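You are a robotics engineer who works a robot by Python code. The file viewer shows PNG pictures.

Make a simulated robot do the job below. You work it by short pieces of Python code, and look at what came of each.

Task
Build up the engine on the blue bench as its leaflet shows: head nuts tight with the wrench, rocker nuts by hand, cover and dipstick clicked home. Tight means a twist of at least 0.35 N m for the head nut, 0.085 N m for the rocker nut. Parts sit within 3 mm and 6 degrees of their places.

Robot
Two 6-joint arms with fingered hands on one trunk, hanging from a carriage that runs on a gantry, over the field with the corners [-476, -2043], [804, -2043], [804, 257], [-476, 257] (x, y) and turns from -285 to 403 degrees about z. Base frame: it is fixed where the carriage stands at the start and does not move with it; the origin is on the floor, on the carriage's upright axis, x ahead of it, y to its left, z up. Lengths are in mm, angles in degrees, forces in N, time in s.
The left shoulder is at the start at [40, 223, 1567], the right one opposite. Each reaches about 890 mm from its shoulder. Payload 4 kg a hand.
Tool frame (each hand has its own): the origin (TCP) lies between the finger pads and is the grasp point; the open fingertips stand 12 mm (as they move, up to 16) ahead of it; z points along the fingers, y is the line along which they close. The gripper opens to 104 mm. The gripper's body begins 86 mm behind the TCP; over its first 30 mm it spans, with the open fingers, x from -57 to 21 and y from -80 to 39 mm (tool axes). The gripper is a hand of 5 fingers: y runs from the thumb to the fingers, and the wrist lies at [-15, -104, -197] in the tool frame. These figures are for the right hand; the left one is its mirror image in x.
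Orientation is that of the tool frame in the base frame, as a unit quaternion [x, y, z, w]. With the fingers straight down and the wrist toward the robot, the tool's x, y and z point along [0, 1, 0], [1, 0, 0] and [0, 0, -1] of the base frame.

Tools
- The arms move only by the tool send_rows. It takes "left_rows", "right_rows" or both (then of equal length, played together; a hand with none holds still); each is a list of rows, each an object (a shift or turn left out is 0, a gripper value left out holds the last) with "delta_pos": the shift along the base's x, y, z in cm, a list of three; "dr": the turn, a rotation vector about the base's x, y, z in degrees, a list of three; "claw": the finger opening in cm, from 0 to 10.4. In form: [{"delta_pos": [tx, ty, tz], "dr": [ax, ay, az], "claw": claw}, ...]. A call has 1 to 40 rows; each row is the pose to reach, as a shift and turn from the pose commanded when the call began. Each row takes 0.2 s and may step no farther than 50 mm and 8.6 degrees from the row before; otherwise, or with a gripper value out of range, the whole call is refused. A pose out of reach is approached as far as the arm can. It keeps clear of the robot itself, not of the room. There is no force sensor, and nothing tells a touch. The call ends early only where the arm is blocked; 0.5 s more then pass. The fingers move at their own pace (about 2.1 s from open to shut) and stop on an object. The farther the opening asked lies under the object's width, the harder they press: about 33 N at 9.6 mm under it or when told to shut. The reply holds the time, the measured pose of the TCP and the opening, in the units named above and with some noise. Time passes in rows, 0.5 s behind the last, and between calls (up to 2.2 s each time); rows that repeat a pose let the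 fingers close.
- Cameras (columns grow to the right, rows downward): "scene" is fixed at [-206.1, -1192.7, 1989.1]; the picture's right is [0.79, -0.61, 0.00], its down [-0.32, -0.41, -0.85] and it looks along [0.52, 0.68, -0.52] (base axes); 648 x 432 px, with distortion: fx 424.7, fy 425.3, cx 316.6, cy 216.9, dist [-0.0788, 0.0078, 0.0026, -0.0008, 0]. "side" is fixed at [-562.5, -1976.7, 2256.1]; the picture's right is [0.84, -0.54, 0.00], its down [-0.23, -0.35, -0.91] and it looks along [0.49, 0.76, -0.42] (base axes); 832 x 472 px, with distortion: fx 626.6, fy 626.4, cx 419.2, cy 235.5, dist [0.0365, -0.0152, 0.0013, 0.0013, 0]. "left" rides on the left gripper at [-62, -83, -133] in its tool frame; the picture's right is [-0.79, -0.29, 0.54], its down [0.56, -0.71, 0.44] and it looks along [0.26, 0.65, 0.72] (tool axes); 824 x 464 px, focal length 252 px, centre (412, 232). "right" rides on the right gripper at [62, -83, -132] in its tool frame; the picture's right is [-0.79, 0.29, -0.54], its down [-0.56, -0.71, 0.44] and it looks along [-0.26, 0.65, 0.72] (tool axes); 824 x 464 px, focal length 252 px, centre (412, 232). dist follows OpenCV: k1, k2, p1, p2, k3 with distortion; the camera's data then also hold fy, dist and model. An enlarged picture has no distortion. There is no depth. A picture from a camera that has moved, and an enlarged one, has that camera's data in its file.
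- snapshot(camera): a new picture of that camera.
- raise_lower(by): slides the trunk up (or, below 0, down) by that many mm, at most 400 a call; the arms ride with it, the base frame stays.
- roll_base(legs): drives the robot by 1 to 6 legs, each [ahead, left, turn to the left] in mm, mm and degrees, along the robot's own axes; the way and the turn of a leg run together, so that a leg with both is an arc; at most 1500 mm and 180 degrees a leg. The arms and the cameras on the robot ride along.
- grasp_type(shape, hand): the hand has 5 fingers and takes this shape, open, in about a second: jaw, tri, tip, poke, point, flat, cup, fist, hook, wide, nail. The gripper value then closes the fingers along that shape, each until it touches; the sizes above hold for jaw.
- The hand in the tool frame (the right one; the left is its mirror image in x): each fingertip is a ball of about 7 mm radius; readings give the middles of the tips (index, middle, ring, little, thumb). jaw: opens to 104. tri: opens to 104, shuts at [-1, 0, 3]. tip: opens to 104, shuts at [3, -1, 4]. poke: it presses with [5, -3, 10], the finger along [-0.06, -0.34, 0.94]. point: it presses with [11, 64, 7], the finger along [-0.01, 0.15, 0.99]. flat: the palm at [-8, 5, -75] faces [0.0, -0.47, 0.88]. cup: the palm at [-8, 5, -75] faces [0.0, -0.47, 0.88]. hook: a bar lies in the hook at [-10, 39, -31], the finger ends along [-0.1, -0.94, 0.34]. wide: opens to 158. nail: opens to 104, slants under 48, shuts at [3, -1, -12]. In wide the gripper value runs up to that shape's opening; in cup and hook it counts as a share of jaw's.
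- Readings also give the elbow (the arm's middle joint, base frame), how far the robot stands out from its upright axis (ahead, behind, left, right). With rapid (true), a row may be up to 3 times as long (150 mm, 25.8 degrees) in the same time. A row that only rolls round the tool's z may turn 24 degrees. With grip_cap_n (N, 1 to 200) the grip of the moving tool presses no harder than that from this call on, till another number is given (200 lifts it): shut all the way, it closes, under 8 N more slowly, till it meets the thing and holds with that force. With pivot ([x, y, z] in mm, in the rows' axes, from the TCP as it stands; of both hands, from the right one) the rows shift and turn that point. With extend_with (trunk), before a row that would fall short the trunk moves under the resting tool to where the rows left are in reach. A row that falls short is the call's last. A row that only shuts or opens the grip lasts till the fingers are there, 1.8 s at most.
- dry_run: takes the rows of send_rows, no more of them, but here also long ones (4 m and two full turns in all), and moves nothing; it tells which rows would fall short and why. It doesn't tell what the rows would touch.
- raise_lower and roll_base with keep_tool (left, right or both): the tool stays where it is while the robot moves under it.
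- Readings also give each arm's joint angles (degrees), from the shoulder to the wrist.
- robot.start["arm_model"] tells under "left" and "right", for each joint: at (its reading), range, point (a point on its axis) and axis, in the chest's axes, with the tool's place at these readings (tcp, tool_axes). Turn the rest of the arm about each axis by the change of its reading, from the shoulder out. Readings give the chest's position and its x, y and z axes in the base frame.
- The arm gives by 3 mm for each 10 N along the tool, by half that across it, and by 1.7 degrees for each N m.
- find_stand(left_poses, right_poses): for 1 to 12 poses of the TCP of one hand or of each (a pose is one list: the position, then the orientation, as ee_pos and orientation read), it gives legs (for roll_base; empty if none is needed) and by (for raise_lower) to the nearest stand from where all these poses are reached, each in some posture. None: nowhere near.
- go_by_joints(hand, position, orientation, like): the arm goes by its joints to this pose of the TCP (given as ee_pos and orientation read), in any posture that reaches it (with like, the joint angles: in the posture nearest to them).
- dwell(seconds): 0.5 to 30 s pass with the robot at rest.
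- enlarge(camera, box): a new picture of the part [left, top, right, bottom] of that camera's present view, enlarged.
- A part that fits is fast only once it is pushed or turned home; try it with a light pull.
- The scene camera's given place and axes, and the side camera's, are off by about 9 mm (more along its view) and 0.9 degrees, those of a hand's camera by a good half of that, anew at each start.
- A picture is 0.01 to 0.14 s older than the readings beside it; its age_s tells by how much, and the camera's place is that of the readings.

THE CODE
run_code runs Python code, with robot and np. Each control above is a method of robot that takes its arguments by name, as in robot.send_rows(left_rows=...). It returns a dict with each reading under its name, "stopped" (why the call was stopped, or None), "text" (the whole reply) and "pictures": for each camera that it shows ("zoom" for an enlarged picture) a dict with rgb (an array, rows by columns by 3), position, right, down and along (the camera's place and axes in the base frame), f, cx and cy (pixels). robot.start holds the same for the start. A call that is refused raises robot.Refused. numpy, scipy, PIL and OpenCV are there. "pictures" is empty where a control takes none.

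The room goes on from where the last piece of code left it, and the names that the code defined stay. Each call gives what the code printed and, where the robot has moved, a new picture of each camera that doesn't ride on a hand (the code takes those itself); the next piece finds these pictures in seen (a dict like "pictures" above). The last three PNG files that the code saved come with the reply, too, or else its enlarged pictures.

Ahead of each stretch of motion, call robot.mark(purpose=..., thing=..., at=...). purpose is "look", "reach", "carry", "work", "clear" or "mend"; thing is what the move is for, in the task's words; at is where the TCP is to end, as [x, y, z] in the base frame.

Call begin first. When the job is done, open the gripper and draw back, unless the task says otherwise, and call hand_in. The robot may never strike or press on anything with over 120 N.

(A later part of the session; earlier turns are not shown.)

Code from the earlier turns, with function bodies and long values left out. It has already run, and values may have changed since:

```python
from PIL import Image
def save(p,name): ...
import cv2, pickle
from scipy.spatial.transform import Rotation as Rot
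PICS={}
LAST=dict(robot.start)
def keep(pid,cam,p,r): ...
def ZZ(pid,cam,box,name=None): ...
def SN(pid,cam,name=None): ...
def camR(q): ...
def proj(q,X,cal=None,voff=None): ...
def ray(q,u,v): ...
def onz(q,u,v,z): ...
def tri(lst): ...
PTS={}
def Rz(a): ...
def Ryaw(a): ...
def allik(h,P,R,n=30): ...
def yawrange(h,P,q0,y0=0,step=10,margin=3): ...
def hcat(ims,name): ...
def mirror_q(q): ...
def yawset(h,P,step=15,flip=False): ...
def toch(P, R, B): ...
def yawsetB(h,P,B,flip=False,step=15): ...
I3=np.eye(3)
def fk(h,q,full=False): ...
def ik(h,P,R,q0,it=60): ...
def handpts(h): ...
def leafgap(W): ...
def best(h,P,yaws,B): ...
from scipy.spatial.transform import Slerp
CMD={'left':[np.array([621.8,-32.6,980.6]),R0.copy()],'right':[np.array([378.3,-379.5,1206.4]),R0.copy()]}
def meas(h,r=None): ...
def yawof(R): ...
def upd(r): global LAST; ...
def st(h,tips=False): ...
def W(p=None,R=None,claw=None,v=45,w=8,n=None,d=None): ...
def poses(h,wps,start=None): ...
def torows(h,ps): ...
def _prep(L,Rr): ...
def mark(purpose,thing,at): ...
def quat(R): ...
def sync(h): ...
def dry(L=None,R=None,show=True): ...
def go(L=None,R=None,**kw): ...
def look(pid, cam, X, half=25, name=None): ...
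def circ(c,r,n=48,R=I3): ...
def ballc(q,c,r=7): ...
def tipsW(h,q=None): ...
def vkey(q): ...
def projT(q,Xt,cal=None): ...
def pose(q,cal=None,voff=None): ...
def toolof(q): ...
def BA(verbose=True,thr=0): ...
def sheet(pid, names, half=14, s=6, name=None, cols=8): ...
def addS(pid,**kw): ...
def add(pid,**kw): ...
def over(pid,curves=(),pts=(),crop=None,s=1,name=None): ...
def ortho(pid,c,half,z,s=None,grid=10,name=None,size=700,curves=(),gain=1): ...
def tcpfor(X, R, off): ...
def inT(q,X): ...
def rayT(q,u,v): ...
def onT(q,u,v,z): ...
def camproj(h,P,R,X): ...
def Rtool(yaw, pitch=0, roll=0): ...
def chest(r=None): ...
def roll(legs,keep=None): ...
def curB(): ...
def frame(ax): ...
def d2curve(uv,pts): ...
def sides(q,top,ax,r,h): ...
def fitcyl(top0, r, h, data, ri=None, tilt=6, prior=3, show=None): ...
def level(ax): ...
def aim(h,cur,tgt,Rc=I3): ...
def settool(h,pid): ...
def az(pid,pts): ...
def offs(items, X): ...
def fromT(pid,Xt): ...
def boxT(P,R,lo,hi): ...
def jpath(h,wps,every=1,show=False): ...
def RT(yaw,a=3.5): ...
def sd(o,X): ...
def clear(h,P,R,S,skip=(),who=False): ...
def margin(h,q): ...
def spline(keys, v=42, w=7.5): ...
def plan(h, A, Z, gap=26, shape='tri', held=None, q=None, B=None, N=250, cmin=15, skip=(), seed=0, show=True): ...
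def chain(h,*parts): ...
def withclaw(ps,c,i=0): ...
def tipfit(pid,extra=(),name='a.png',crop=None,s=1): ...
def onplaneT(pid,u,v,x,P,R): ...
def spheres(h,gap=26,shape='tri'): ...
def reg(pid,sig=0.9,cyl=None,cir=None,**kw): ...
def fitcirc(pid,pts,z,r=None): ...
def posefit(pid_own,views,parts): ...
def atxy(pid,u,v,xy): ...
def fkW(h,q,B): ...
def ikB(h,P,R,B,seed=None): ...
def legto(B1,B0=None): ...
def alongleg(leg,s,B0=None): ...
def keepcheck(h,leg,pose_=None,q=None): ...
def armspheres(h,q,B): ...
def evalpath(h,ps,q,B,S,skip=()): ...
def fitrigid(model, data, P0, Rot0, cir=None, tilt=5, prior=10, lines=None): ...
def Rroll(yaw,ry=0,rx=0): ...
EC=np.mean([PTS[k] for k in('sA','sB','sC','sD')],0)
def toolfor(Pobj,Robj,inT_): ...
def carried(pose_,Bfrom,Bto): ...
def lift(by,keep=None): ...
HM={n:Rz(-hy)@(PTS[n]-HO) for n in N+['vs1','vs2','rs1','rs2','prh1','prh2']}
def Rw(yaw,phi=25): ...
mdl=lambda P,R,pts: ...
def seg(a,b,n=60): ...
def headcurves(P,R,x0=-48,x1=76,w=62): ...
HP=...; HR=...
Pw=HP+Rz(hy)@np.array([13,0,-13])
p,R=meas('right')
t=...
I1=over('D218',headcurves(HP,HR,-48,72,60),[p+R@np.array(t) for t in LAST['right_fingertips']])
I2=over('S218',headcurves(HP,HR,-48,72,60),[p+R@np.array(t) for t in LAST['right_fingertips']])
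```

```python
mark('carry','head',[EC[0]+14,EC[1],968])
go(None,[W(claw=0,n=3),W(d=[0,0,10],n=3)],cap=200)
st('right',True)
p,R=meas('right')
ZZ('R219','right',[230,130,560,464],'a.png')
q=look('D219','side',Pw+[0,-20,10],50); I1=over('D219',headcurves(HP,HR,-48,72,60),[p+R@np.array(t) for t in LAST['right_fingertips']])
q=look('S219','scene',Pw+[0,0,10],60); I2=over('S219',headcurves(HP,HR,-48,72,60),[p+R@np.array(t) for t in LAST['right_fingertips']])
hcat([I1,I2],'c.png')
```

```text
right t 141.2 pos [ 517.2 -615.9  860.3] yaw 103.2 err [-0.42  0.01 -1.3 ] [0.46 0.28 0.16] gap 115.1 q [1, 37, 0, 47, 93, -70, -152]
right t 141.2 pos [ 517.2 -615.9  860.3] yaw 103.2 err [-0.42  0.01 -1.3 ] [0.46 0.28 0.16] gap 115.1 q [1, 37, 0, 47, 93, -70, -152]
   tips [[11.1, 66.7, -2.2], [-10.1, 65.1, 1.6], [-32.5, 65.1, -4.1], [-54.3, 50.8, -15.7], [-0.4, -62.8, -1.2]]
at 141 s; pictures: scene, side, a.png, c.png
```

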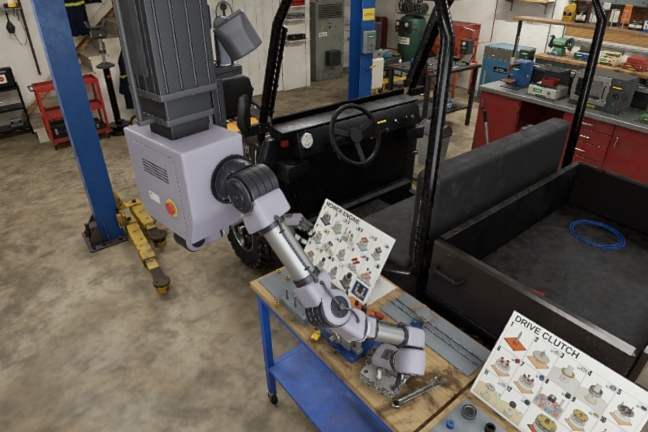

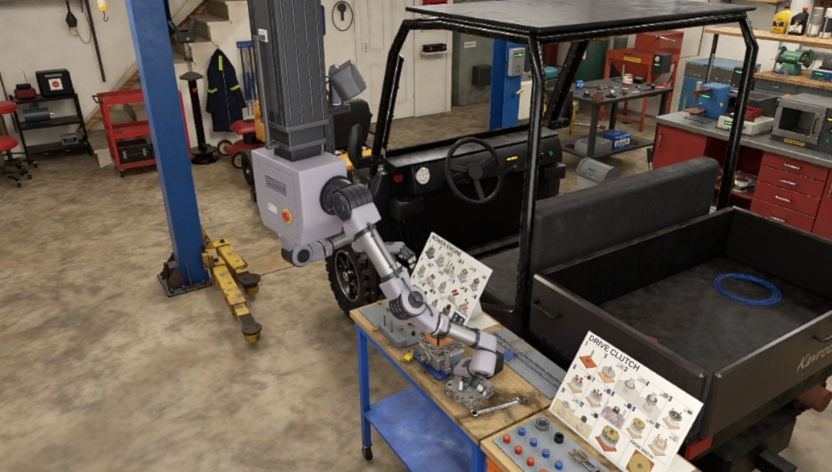

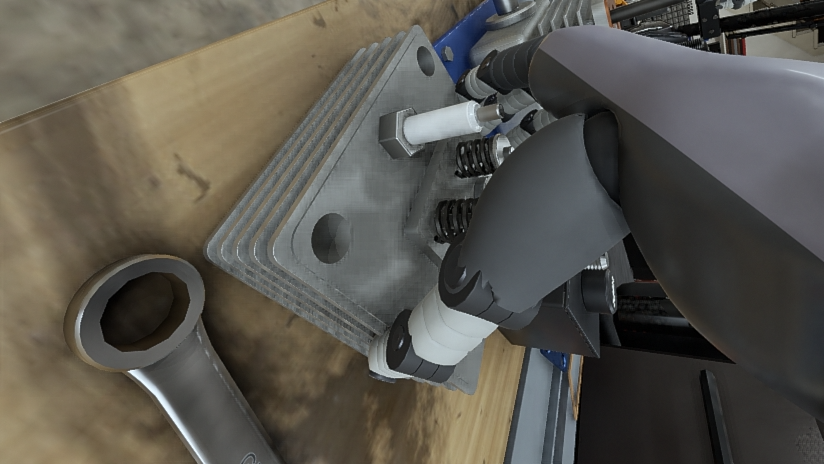

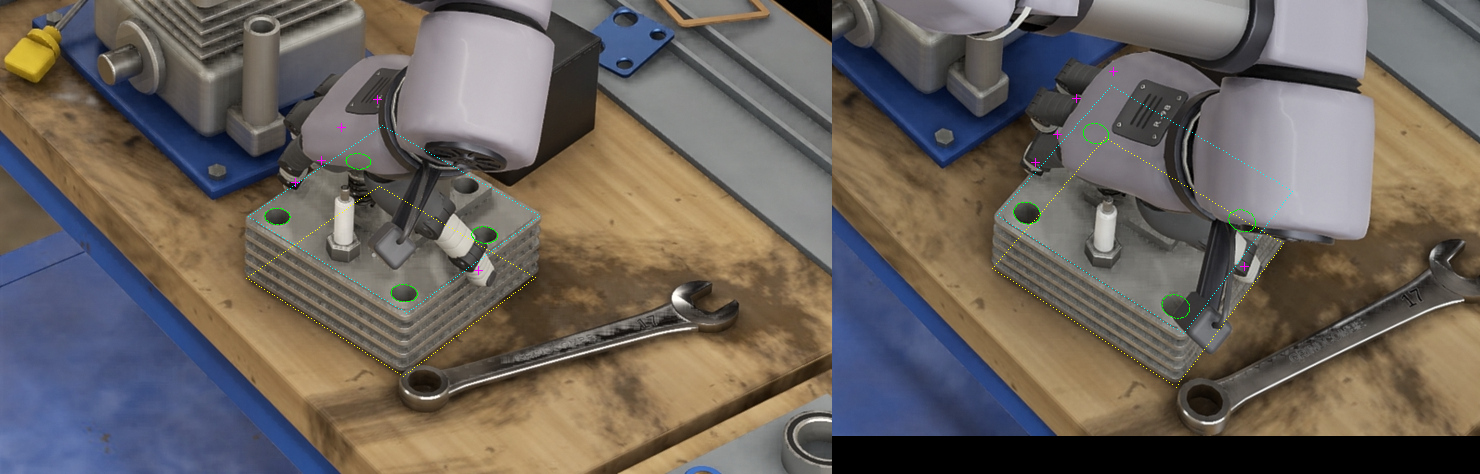

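```python
mark('mend','head',(CMD['right'][0]-[0,0,6]).tolist())
go(None,[W(claw=0,n=1),W(d=[0,0,-6.5],n=2)],cap=4)
st('right',True)
go(None,[W(claw=0,n=4)],cap=200)
st('right',True)
p,R=meas('right')
for t in LAST['right_fingertips']: print((HR.T@(p+R@np.array(t)-HP)).round(1))
ZZ('R220','right',[230,130,560,464],'a.png')
q=look('D220','side',Pw+[0,-20,10],50); I1=over('D220',headcurves(HP,HR,-48,72,60),[p+R@np.array(t) for t in LAST['right_fingertips']])
q=look('S220','scene',Pw+[0,0,10],60); I2=over('S220',headcurves(HP,HR,-48,72,60),[p+R@np.array(t) for t in LAST['right_fingertips']])
hcat([I1,I2],'c.png')
```

```text
right t 142.3 pos [ 519.9 -617.7  855.5] yaw 103.1 err [ 2.28 -1.79  0.4 ] [0.5  0.17 0.05] gap 116.5 q [3, 37, 0, 44, 93, -70, -154]
right t 142.3 pos [ 519.9 -617.7  855.5] yaw 103.1 err [ 2.28 -1.79  0.4 ] [0.5  0.17 0.05] gap 116.5 q [3, 37, 0, 44, 93, -70, -154]
   tips [[11.9, 68.9, -2.5], [-10.3, 66.9, 0.9], [-32.2, 67.2, -4.8], [-54.3, 50.8, -15.7], [-0.6, -62.5, -0.8]]
right t 143.6 pos [ 518.8 -619.7  855.5] yaw 102.6 err [ 1.18 -3.79  0.4 ] [ 0.14  0.02 -0.39] gap 113.8 q [2, 37, 0, 45, 93, -69, -153]
right t 143.6 pos [ 518.8 -619.7  855.5] yaw 102.6 err [ 1.18 -3.79  0.4 ] [ 0.14  0.02 -0.39] gap 113.8 q [2, 37, 0, 45, 93, -69, -153]
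   tips [[11.5, 69.9, -2.8], [-10.1, 68.0, 1.2], [-30.7, 60.3, -2.5], [-54.1, 52.2, -17.2], [-1.1, -59.5, 0.7]]
[  2.2  66.  -11.5]
[23.4 63.9 -5.9]
[40.4 56.1  6.3]
[55.2 48.  29.6]
[ 14.2 -63.5  -9.1]
at 144 s; pictures: scene, side, a.png, c.png
```

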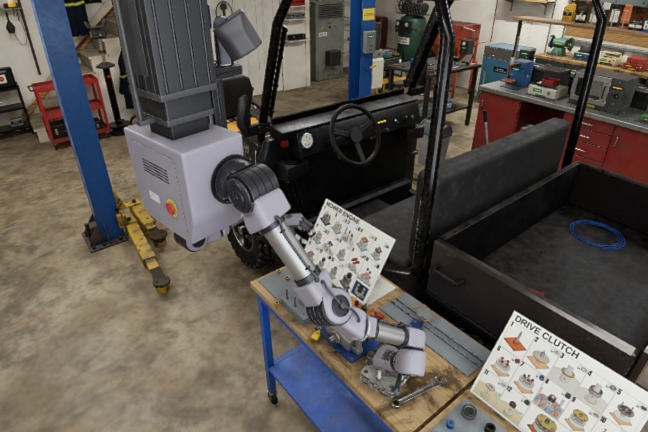

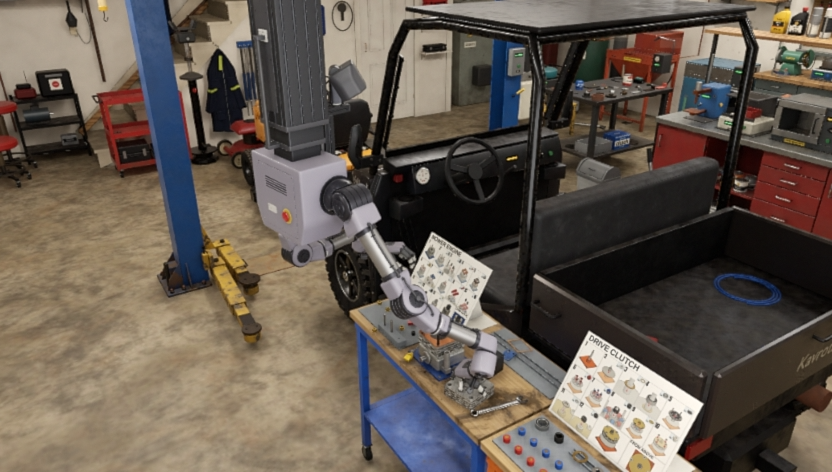

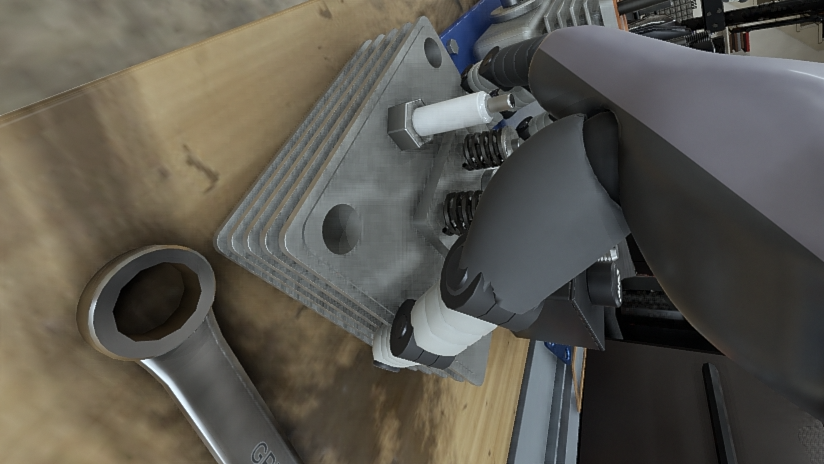

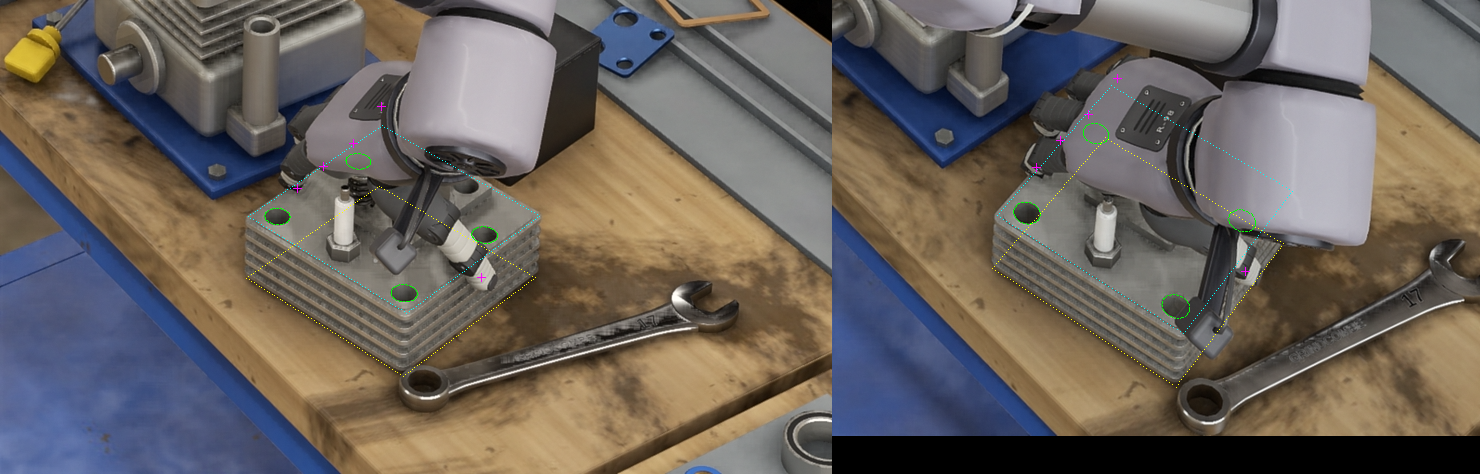

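```python
mark('carry','head',[EC[0]+14,EC[1],972])
go(None,[W(d=[0,0,13],n=4)],cap=200)
st('right',True)
p,R=meas('right')
ZZ('R221','right',[230,130,560,464],'a.png')
q=look('D221','side',Pw+[0,-20,10],50); I1=over('D221',headcurves(HP,HR,-48,72,60),[p+R@np.array(t) for t in LAST['right_fingertips']])
q=look('S221','scene',Pw+[0,0,10],60); I2=over('S221',headcurves(HP,HR,-48,72,60),[p+R@np.array(t) for t in LAST['right_fingertips']])
hcat([I1,I2],'c.png')
```

```text
right t 144.9 pos [ 518.7 -618.3  867.1] yaw 103.0 err [ 1.08 -2.39 -1.  ] [ 0.17  0.14 -0.02] gap 102.6 q [-2, 38, 0, 52, 94, -68, -149]
right t 144.9 pos [ 518.7 -618.3  867.1] yaw 103.0 err [ 1.08 -2.39 -1.  ] [ 0.17  0.14 -0.02] gap 102.6 q [-2, 38, 0, 52, 94, -68, -149]
   tips [[12.1, 68.7, -2.9], [-10.1, 68.0, 1.2], [-30.7, 60.1, 1.4], [-55.5, 55.6, -18.3], [0.7, -60.9, 1.2]]
at 145 s; pictures: scene, side, a.png, c.png
```

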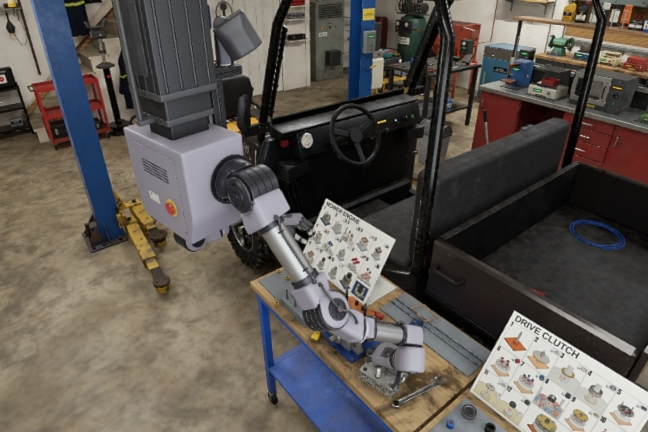

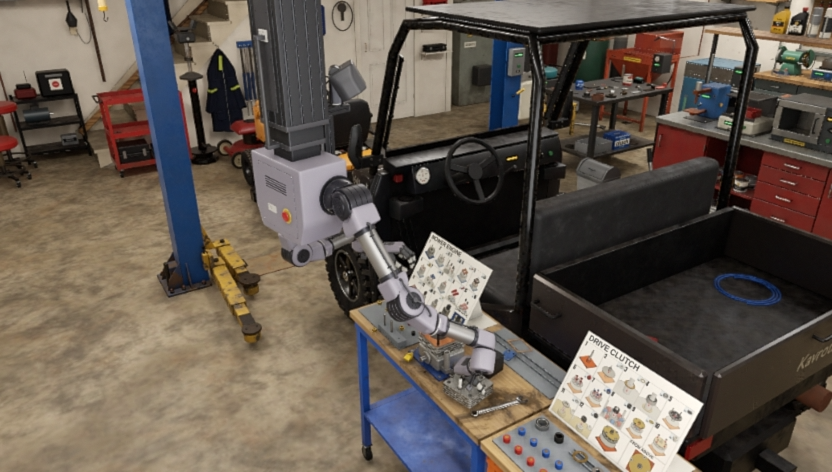

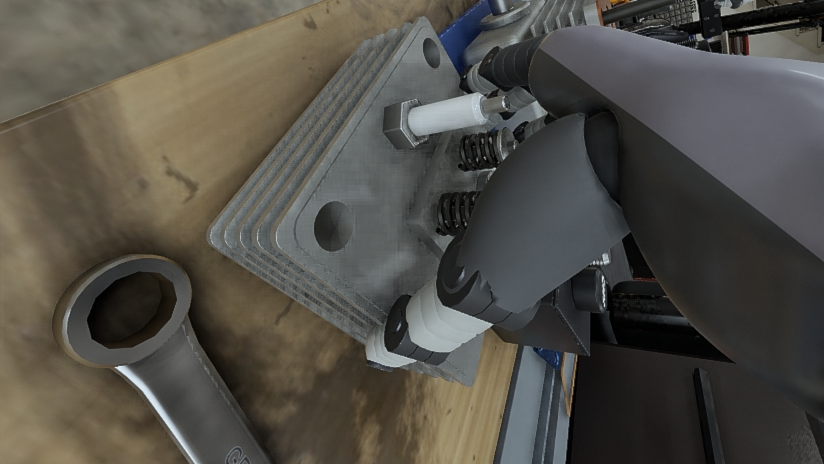

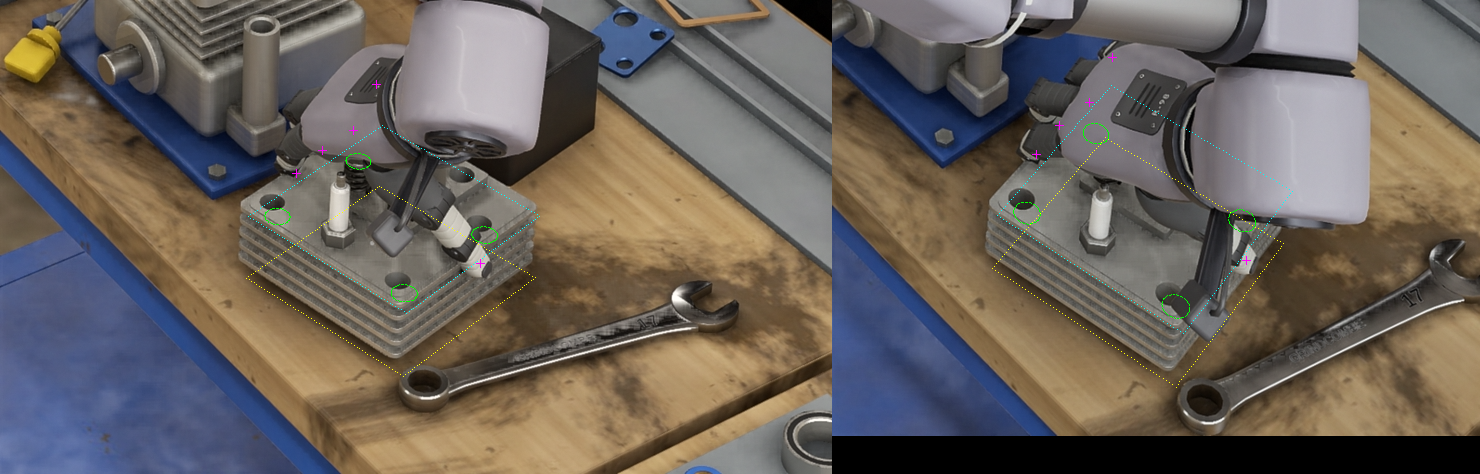

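```python
ZZ('R222','right',[330,130,510,300],'a.png')
def inhand(P,R,pid):
    p,Rt=toolof(pid); return Rt.T@(P-p),Rt.T@R
def depths(P,R,pid):
    p,Rt=toolof(pid)
    for t in LAST['right_fingertips']: print('  tip',(R.T@(p+Rt@np.array(t)-P)).round(1))
HM['plug']=np.array([-33.,0,45.5])
print(HR.T@(tri([('R212',444,145.5),('S211',275,205)])-HP))
P1_,R1_=fitrigid(HM,{'R221':dict(hdFL=(431.5,52),hdFR=(334,226)),'S221':dict(hdFL=(1021.5-832,198.5),hdFR=(1169-832,292)),'D221':dict(hdFL=(272,202),hdFR=(398,279),prh2=(462,173))},HP+[0,0,9],HR,prior=10,tilt=3)
depths(P1_,R1_,'R221'); print(inhand(P1_,R1_,'R221'))
over('R222',headcurves(P1_,R1_,-48,72,60),[P1_+R1_@HM[n] for n in('vs1','vs2','rs1','rs2','plug')],name='b.png')
```

```text
[-31.1    2.54  42.42]
origin [ 503.04 -616.    873.42] yaw 12.30 up [ 0.17 -0.27] res [ 0.3  0.4  0.7  0.2 -0.2  0.8  0.1  1.8 -0.  -0.4 -0.6  0.2 -0.2  0. ]
  tip [  1.5  65.3 -10. ]
  tip [23.3 64.9 -4.3]
  tip [42.2 57.3  4.3]
  tip [56.4 53.2 32.7]
  tip [ 15.1 -64.1  -8. ]
(array([ 10.12,   3.36, -12.49]), array([[-0.91, -0.01, -0.42],
       [-0.01,  1.  , -0.01],
       [ 0.42, -0.  , -0.91]]))
at 145 s; pictures: a.png, b.png
```

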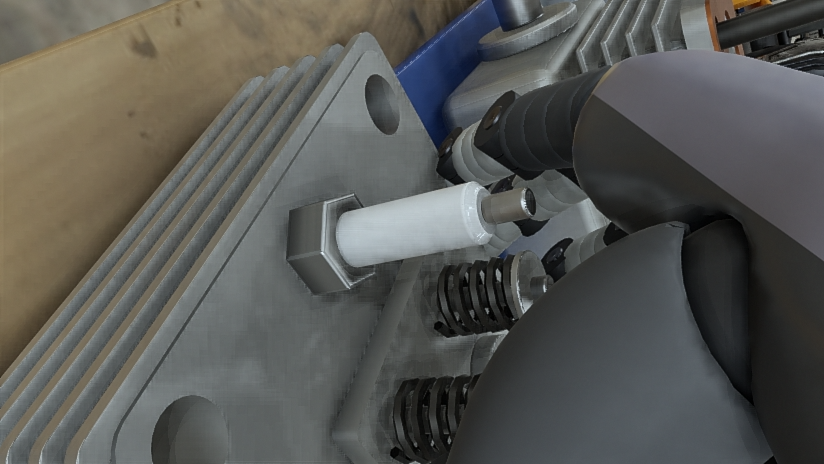

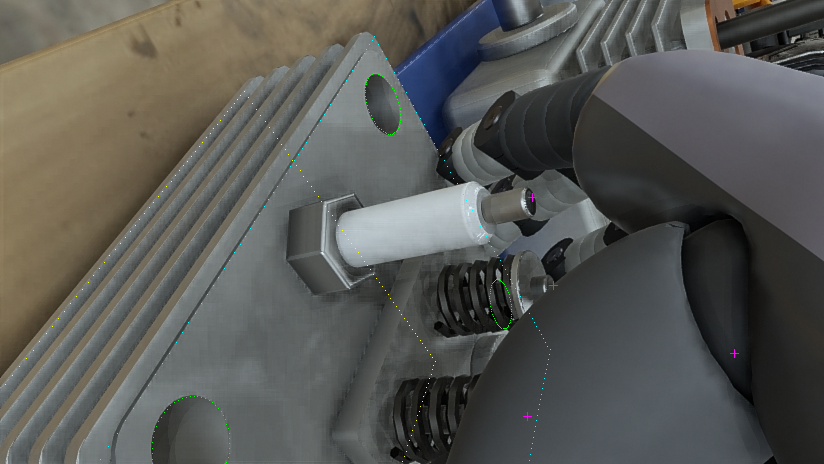

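```python
go(None,[W(d=[0,0,14],n=5)],cap=200)
st('right',True)
ZZ('R223','right',[330,130,510,300])
a=PICS['R222']['rgb'];b=PICS['R223']['rgb']
def track(a,b,pts,h=30,s=25):
    out=[]
    for u,v in pts:
        T=cv2.cvtColor(a[v-h:v+h,u-h:u+h],cv2.COLOR_RGB2GRAY); I=cv2.cvtColor(b[max(0,v-h-s):v+h+s,u-h-s:u+h+s],cv2.COLOR_RGB2GRAY)
        m=cv2.matchTemplate(I,T,cv2.TM_CCOEFF_NORMED); _,mx,_,l=cv2.minMaxLoc(m); out.append((l[0]-s,l[1]-(v-h-max(0,v-h-s)),round(mx,2)))
    return out
print(track(a,b,[(382,104),(330,240),(190,405),(470,300)]))
Image.fromarray(((a.astype(int)+b)//2).astype(np.uint8)).save('a.png')
```

```text
right t 146.4 pos [ 519.5 -617.7  879.4] yaw 103.0 err [ 1.88 -1.79 -2.7 ] [ 0.17  0.14 -0.02] gap 103.1 q [-4, 40, 0, 57, 95, -68, -146]
right t 146.4 pos [ 519.5 -617.7  879.4] yaw 103.0 err [ 1.88 -1.79 -2.7 ] [ 0.17  0.14 -0.02] gap 103.1 q [-4, 40, 0, 57, 95, -68, -146]
   tips [[12.1, 68.7, -2.9], [-10.1, 68.0, 1.2], [-30.7, 60.1, 1.4], [-55.5, 55.6, -18.3], [0.4, -59.6, 1.3]]
[(0, 1, 0.97), (2, 3, 0.99), (5, 6, 0.98), (1, 0, 0.89)]
at 146 s; pictures: scene, side, a.png
```

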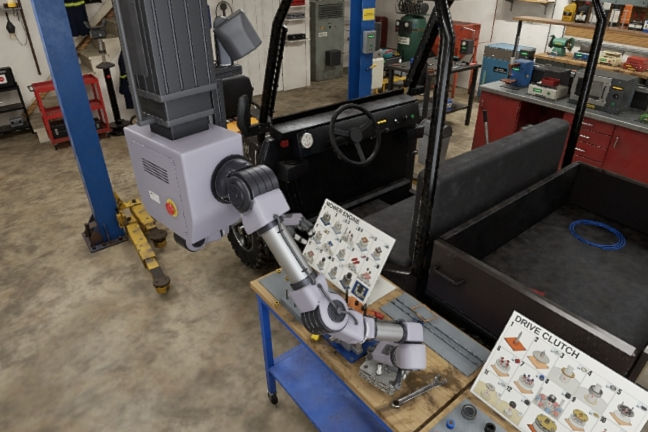

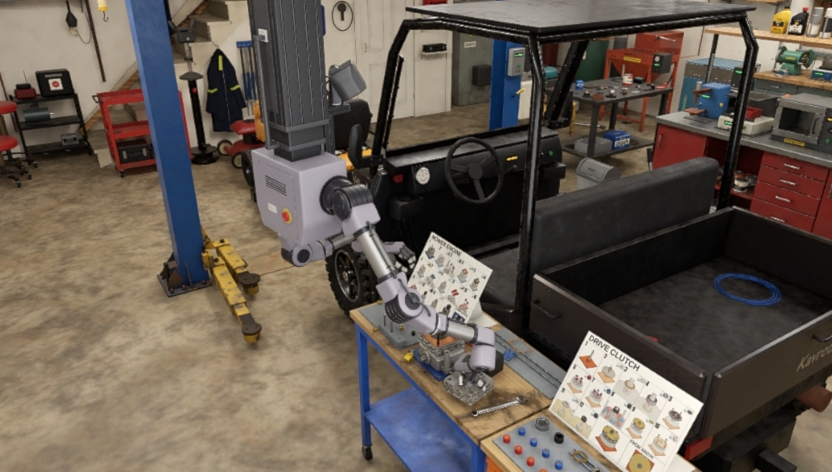

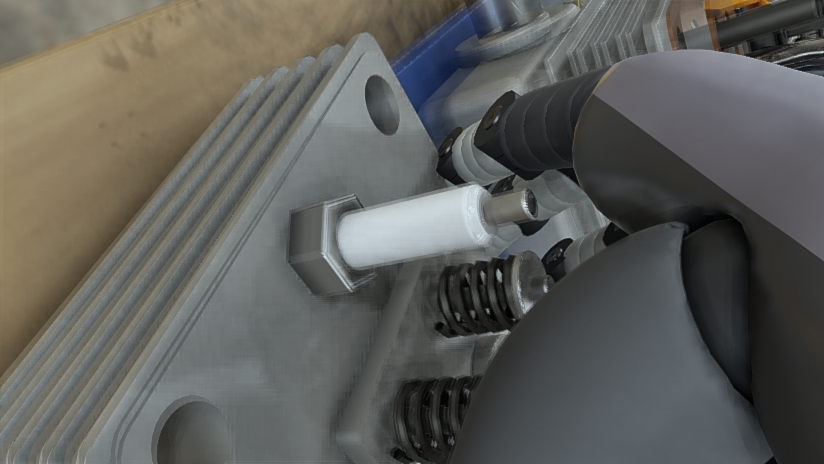

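```python
ZZ('R224','right',[230,130,560,464])
hp,hr=inhand(P1_,R1_,'R221')
def toolh(P,R,hp,hr):
    Rt=R@hr.T; return np.array(P)-Rt@hp,Rt
Pt,Rt=toolh([EC[0],EC[1],1052],I3,hp,hr); print(Pt,yawof(Rt))
P0=CMD['right'][0].copy(); R0r=CMD['right'][1].copy()
def sl(Ra,Rb,t): return Slerp([0,1],Rot.from_matrix([Ra,Rb]))(t).as_matrix()
keys=[(P0,R0r),(np.array([518,-612,960.]),sl(R0r,Rt,.15)),(np.array([524,-585,1030.]),sl(R0r,Rt,.45)),(np.array([538,-510,1056.]),sl(R0r,Rt,.8)),(Pt+[-1,-25,8],Rt),(Pt,Rt)]
ps=spline(keys,v=30)
for p,R,_ in ps:
    Ph=p+R@hp; Rh=R@hr; k=mdl(Ph,Rh,[(-52,64,-45),(76,64,-45)]); print(p.round(0),k.round(0).tolist())
dry(None,ps)
print(jpath('right',ps,every=3,show=True) if False else '')
```

```text
[ 551.85 -401.31 1044.99] 90.69157001122457
[ 518. -615.  911.] [[439.0, -563.0, 874.0], [564.0, -537.0, 873.0]]
[ 518. -614.  940.] [[440.0, -560.0, 902.0], [565.0, -536.0, 902.0]]
[ 518. -611.  969.] [[441.0, -556.0, 931.0], [567.0, -534.0, 931.0]]
[ 520. -604.  997.] [[444.0, -547.0, 959.0], [570.0, -528.0, 959.0]]
[ 523. -591. 1023.] [[448.0, -533.0, 985.0], [575.0, -516.0, 985.0]]
[ 527. -569. 1041.] [[454.0, -509.0, 1003.0], [582.0, -496.0, 1003.0]]
[ 532. -543. 1051.] [[461.0, -480.0, 1013.0], [589.0, -471.0, 1013.0]]
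[ 537. -515. 1056.] [[468.0, -451.0, 1018.0], [595.0, -444.0, 1018.0]]
[ 542. -486. 1056.] [[474.0, -421.0, 1018.0], [602.0, -417.0, 1018.0]]
[ 547. -458. 1055.] [[480.0, -391.0, 1017.0], [608.0, -389.0, 1017.0]]
[ 551. -429. 1053.] [[484.0, -362.0, 1015.0], [612.0, -362.0, 1015.0]]
[ 552. -401. 1045.] [[485.0, -334.0, 1007.0], [613.0, -334.0, 1007.0]]
dry(12): every row is in reach
at 146 s; pictures: scene, side, 538_zoom.png
```

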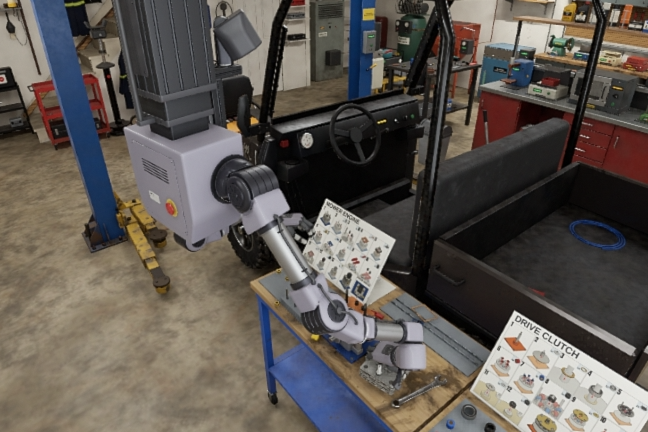

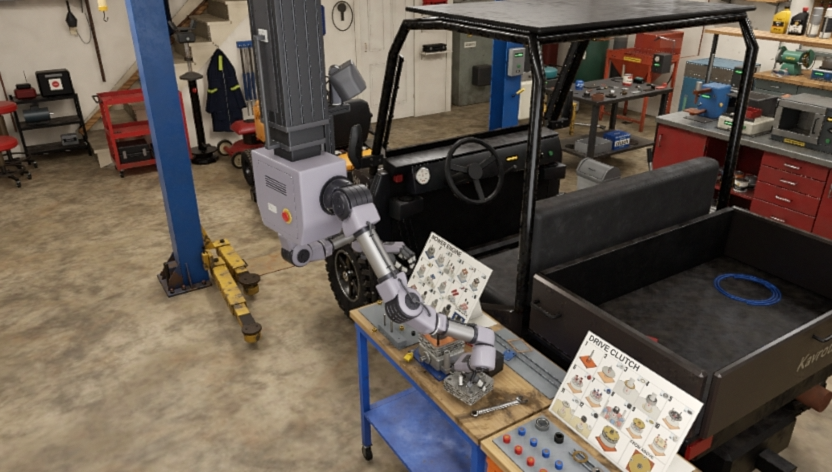

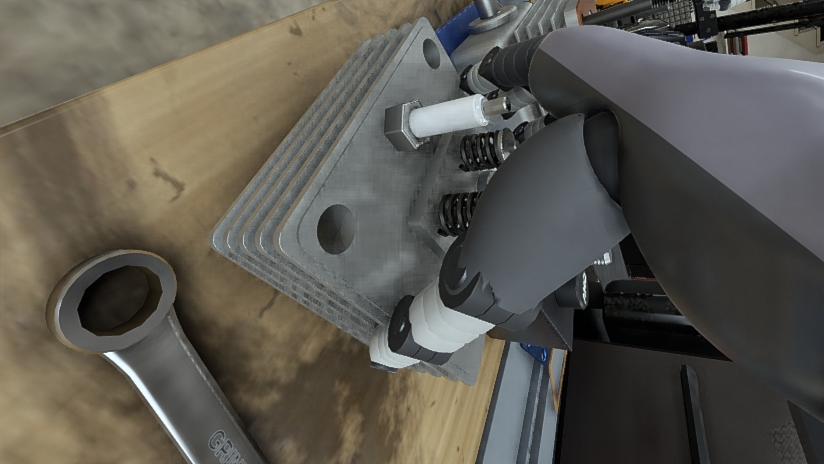

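```python
B=curB(); q=np.array(LAST['right_joint angles'])
for p,R,_ in ps:
    m,q=ikB('right',p,R,B,seed=q); print(p.round(0),m,q)
print([ (j['range']) for j in robot.start['arm_model']['right']['joints']] if 'joints' in robot.start['arm_model']['right'] else robot.start['arm_model']['right'].keys())
```

```text
[ 518. -615.  911.] 18.4 [ -12.   44.    0.   70.   98.  -64. -138.]
[ 518. -614.  940.] 15.2 [ -17.   49.    0.   79.  101.  -60. -133.]
[ 518. -611.  969.] 11.5 [ -22.   55.    0.   86.  105.  -55. -128.]
[ 520. -604.  997.] 7.3 [ -28.   61.    0.   93.  109.  -49. -124.]
[ 523. -591. 1023.] 2.8 [ -33.   68.    0.  100.  113.  -41. -119.]
[ 527. -569. 1041.] 0.3 [ -36.   72.    0.  107.  111.  -35. -112.]
[ 532. -543. 1051.] 1.4 [ -36.   70.    0.  112.  100.  -33. -100.]
[ 537. -515. 1056.] 5.9 [-33.  63.   0. 116.  86. -37. -88.]
[ 542. -486. 1056.] 12.2 [-28.  54.   0. 119.  75. -45. -82.]
[ 547. -458. 1055.] 18.4 [-24.  44.   0. 120.  66. -53. -79.]
[ 551. -429. 1053.] 18.7 [-21.  35.   0. 121.  59. -60. -78.]
[ 552. -401. 1045.] 19.2 [-18.  26.   0. 121.  53. -66. -80.]
dict_keys(['at', 'range', 'point', 'axis', 'slides', 'tcp', 'tool_axes'])
at 146 s; pictures: none, as the robot has not moved
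```

```python
for dz in(50,75):
    B2=[B[0],B[1],B[2],B[3]+dz]; q=np.array(LAST['right_joint angles']); o=[]
    for p,R,_ in ps[1:]+[(Pt-[0,0,72],Rt,None)]:
        m,q=ikB('right',p,R,B2,seed=q); o.append(m)
    print(dz,o,q)
```

```text
50 [np.float64(20.5), np.float64(17.6), np.float64(14.7), np.float64(11.9), np.float64(10.9), np.float64(12.2), np.float64(15.2), np.float64(19.5), np.float64(24.1), np.float64(27.2), np.float64(27.9), np.float64(29.9)] [ -13.   17.    0.   98.   54.  -58. -100.]
75 [np.float64(20.5), np.float64(20.1), np.float64(17.6), np.float64(15.3), np.float64(14.6), np.float64(15.8), np.float64(18.5), np.float64(22.2), np.float64(26.3), np.float64(30.6), np.float64(32.6), np.float64(28.7)] [ -12.   16.    0.   92.   55.  -56. -104.]
at 146 s; pictures: none, as the robot has not moved
```

```python
lift(70)
P0=CMD['right'][0].copy(); R0r=CMD['right'][1].copy()
keys=[(P0,R0r),(np.array([519,-610,995.]),sl(R0r,Rt,.15)),(np.array([525,-582,1036.]),sl(R0r,Rt,.45)),(np.array([538,-510,1057.]),sl(R0r,Rt,.8)),(Pt+[-1,-25,9],Rt),(Pt+[0,0,2],Rt)]
ps=spline(keys,v=28)
ZZ('R225','right',[230,130,560,464]); print(track(PICS['R224']['rgb'],PICS['R225']['rgb'],[(336,229),(410,125)]))
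tr=track(PICS['R224']['rgb'],PICS['R225']['rgb'],[(336,229)])[0]
if abs(tr[0])<8 and abs(tr[1])<8 and tr[2]>.8:
    go(None,ps,cap=200); st('right',True)
ZZ('R226','right',[130,130,560,464],'a.png'); look('L226','left',[EC[0],EC[1],1020],80,'b.png')
hcat([look('S226','scene',[EC[0],EC[1],1010],80)['rgb'],look('D226','side',[EC[0],EC[1],1010],90)['rgb']],'c.png')
```

```text
left t 147.8 pos [ 607.2  -69.5 1118.8] yaw -44.6 err [-1.6  1.  -0.1] [-0.09  0.03 -0.19] gap 21.6 q [2, -3, 0, 93, 69, -61, -73]
right t 147.8 pos [ 518.1 -617.7  949. ] yaw 103.0 err [ 0.48 -1.79 -3.4 ] [ 0.17  0.14 -0.02] gap 103.6 q [-4, 40, 0, 57, 95, -68, -146]
[(-1, 3, 0.98), (-2, 2, 0.97)]
right t 150.5 pos [ 554.2 -404.2 1044.5] yaw 90.8 err [ 2.35 -2.89 -2.49] [ 0.23 -0.04  0.09] gap 103.8 q [-16, 21, 0, 108, 54, -61, -92]
right t 150.5 pos [ 554.2 -404.2 1044.5] yaw 90.8 err [ 2.35 -2.89 -2.49] [ 0.23 -0.04  0.09] gap 103.8 q [-16, 21, 0, 108, 54, -61, -92]
   tips [[12.4, 67.4, -2.8], [-10.1, 66.5, 1.5], [-30.9, 57.7, 1.1], [-55.5, 55.6, -18.3], [0.1, -60.9, 1.5]]
at 150 s; pictures: scene, side, a.png, b.png, c.png
```

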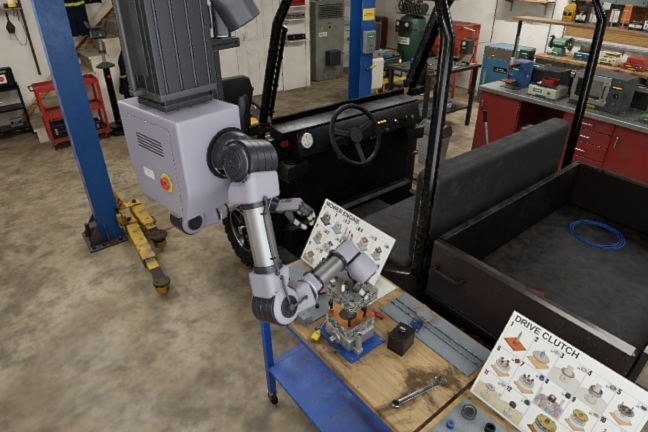

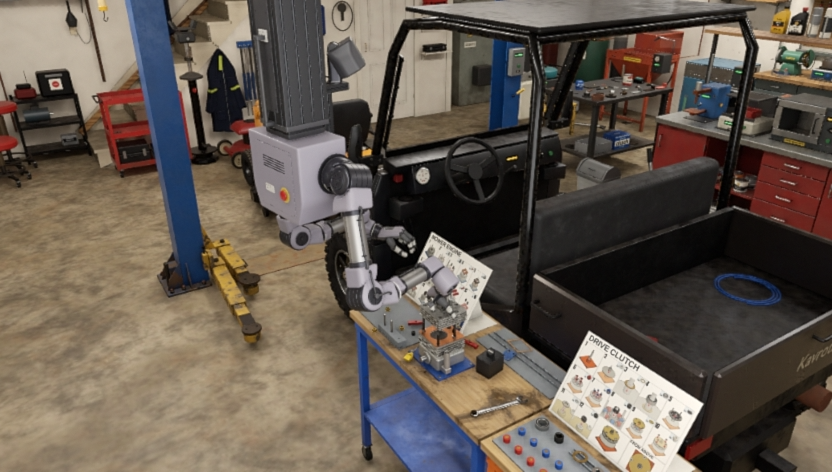

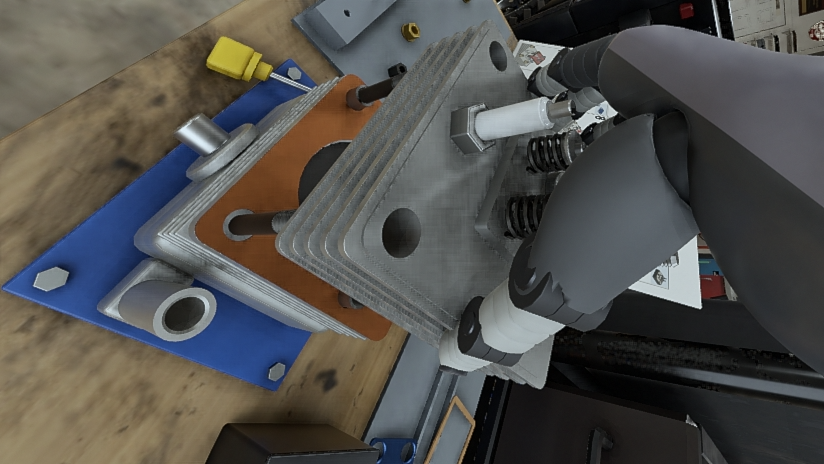

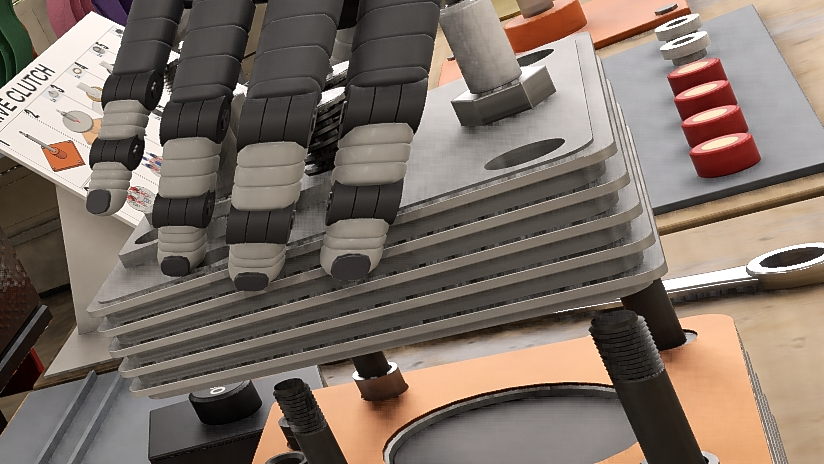

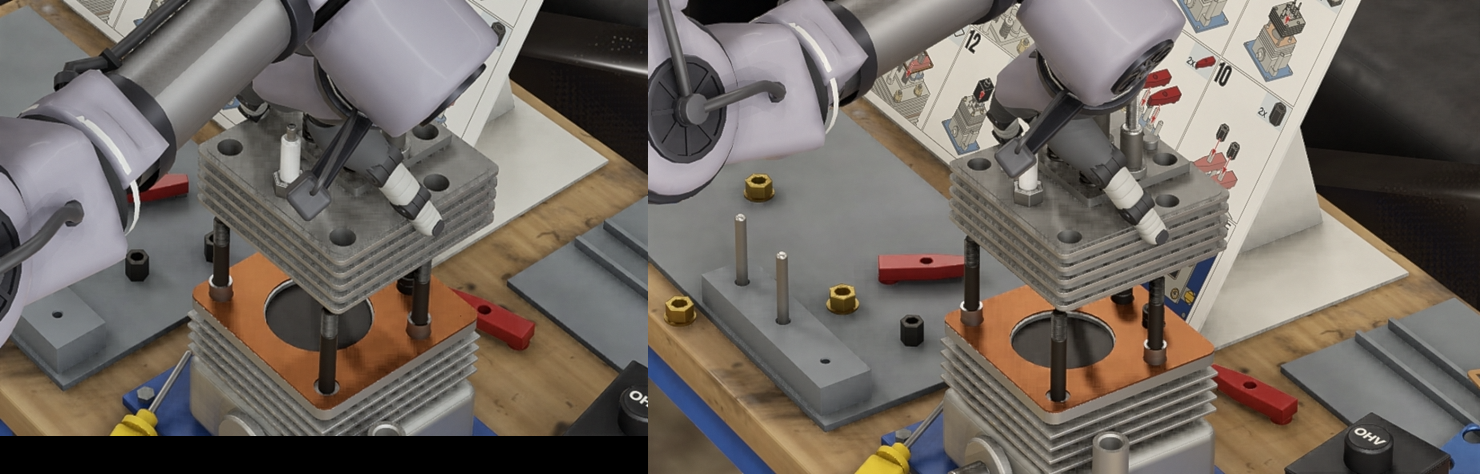

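```python
print({k:v.round(1).tolist() for k,v in PTS.items() if k in('bFR','bBR','bFL','bBL','sA','sB','sC','sD') or 'tub' in k or k=='dt'})
print([k for k in PTS])
reg('R226',bFR=(51,278.5),bBR=(277,372),bFL=(294,73))
reg('L226',sA=(612,320),sB=(289,385))
P2_,R2_=fitrigid(HM,{'R226':dict(hdFL=(498,55),hdFR=(401,232.5)),'L226':dict(hdFL=(524,153.5)),'S226':dict(hdFL=(229,146.5),hdFR=(342.5,236),hdBR=(436,182),prh2=(424,131)),'D226':dict(hdFL=(979-648,163),hdFR=(1068-648,236),prh2=(1163-648,158.5))},[EC[0],EC[1],1050],I3,prior=10,tilt=3)
depths(P2_,R2_,'R226')
cv=headcurves(P2_,R2_,-52,76,64)[:4]+[(c,(0,255,255)) for c in [seg(*mdl(P2_,R2_,[(-52,64,z),(76,64,z)])) for z in(-1.5,-44)]+[seg(*mdl(P2_,R2_,[(-52,64,z),(-52,-64,z)])) for z in(-1.5,-44)]]+[(circ(PTS[s],4.6,40),(255,0,0)) for s in('sA','sB','sC','sD')]
over('L226',cv,name='a.png'); over('R226',cv,name='b.png')
```

```text
{'bBL': [620.1, -305.8, 831.1], 'bBR': [619.7, -491.4, 832.4], 'bFL': [478.3, -305.0, 831.7], 'bFR': [477.9, -491.4, 832.1], 'sA': [501.1, -350.3, 996.1], 'sB': [572.8, -350.1, 996.2], 'sC': [573.1, -446.0, 996.1], 'sD': [501.0, -445.7, 995.9], 'tube': [513.7, -483.6, 920.2]}
['B1', 'B2', 'HH', 'K1', 'K2', 'N1', 'N2', 'N3', 'N4', 'P1', 'P2', 'T1', 'V1', 'V2', 'bBL', 'bBR', 'bFL', 'bFR', 'h1', 'knob', 'sA', 'sB', 'sC', 'sD', 'tube', 'g1', 'g2', 'g3', 'g4', 'g5', 'g6', 'gp2', 'gp3', 'gp4', 'hdBR', 'hdFL', 'hdFR', 'plug', 'ring', 'rs1', 'rs2', 'vs1', 'vs2', 'hdBL', 'lfBL', 'lfBR', 'lfTL', 'lfTR', 'T2', 'cbC', 'cbA', 'h2', 'cvBL', 'cvBR', 'cvFL', 'cvFR', 'gp1', 'prh1', 'prh2', 'tp2', 'tp1']
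R226 off [ 0.22  0.87 -0.17] [ 0.03 -0.    0.01] res [ 0.2  0.1 -0.2 -0.8  0.1  0.2]
L226 off [-0.05  0.11  0.29] [-0.01  0.    0.  ] res [ 0.3 -0.3 -0.5  0.3]
origin [ 540.78 -399.91 1049.72] yaw 1.16 up [ 0.18 -0.87] res [-0.7 -0.1  0.3 -1.6  0.1 -0.1  0.3 -0.1  0.3  0.5  0.1 -0.   0.6 -0.1 -0.6 -0.2  1.2 -0.   0.9  0.1]
  tip [ 1.2 63.1 -7.5]
  tip [23.3 62.1 -1.8]
  tip [41.9 53.3  7.6]
  tip [55.9 51.6 35.6]
  tip [ 13.  -65.3  -3.9]
at 150 s; pictures: a.png, b.png
```

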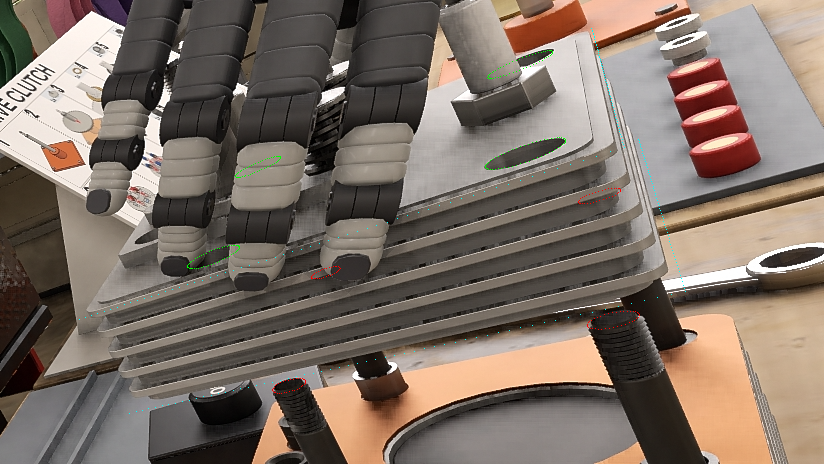

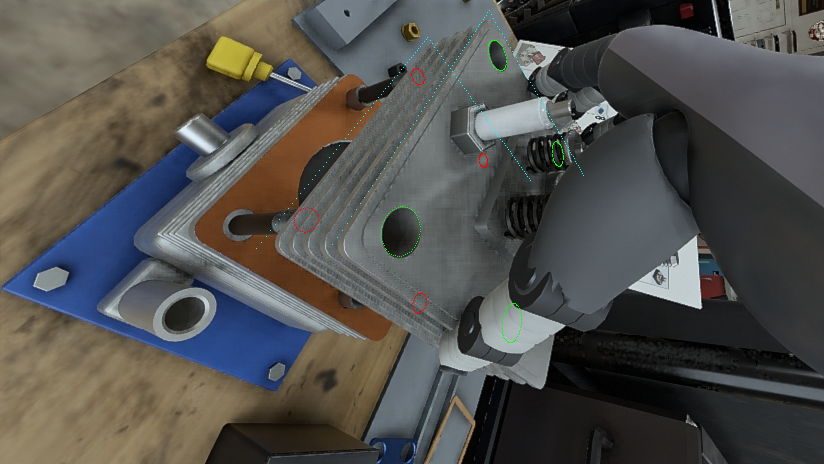

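```python
EC=np.mean([PTS[s][:2] for s in('sA','sB','sC','sD')],0); print(EC)
hp,hr=inhand(P2_,R2_,'R226'); print(hp)
p,R=toolof('R226'); CMD['right'][0]=p.copy(); dR=CMD['right'][1]@R.T
Pt,Rt=toolh([EC[0],EC[1],1048],I3,hp,hr); Rt=dR@Rt; print(Pt,yawof(Rt))
go(None,[W(Pt,Rt,n=2),W(d=[0,0,-14],n=2),W(d=[0,0,-37],n=3)],cap=200); st('right',True)
ZZ('R227','right',[130,130,560,464],'a.png'); look('L227','left',[EC[0],EC[1],970],80,'b.png')
hcat([look('S227','scene',[EC[0],EC[1],970],80)['rgb'],look('D227','side',[EC[0],EC[1],970],90)['rgb']],'c.png')
```

```text
[ 537.01 -398.  ]
[10.25  4.19 -8.86]
[ 550.02 -402.37 1044.42] 89.53126418711955
right t 152.4 pos [ 554.9 -399.1 1000.2] yaw 89.5 err [4.88 3.27 6.78] [ 0.78 -0.46  0.01] gap 32.6 q [-14, 17, 0, 99, 53, -58, -98]
right t 152.4 pos [ 554.9 -399.1 1000.2] yaw 89.5 err [4.88 3.27 6.78] [ 0.78 -0.46  0.01] gap 32.6 q [-14, 17, 0, 99, 53, -58, -98]
   tips [[7.8, 25.6, 4.1], [-10.2, 30.2, 3.0], [-29.8, 48.0, 0.3], [-53.1, 49.8, -16.0], [-0.7, -0.9, -3.6]]
at 152 s; pictures: scene, side, a.png, b.png, c.png
```

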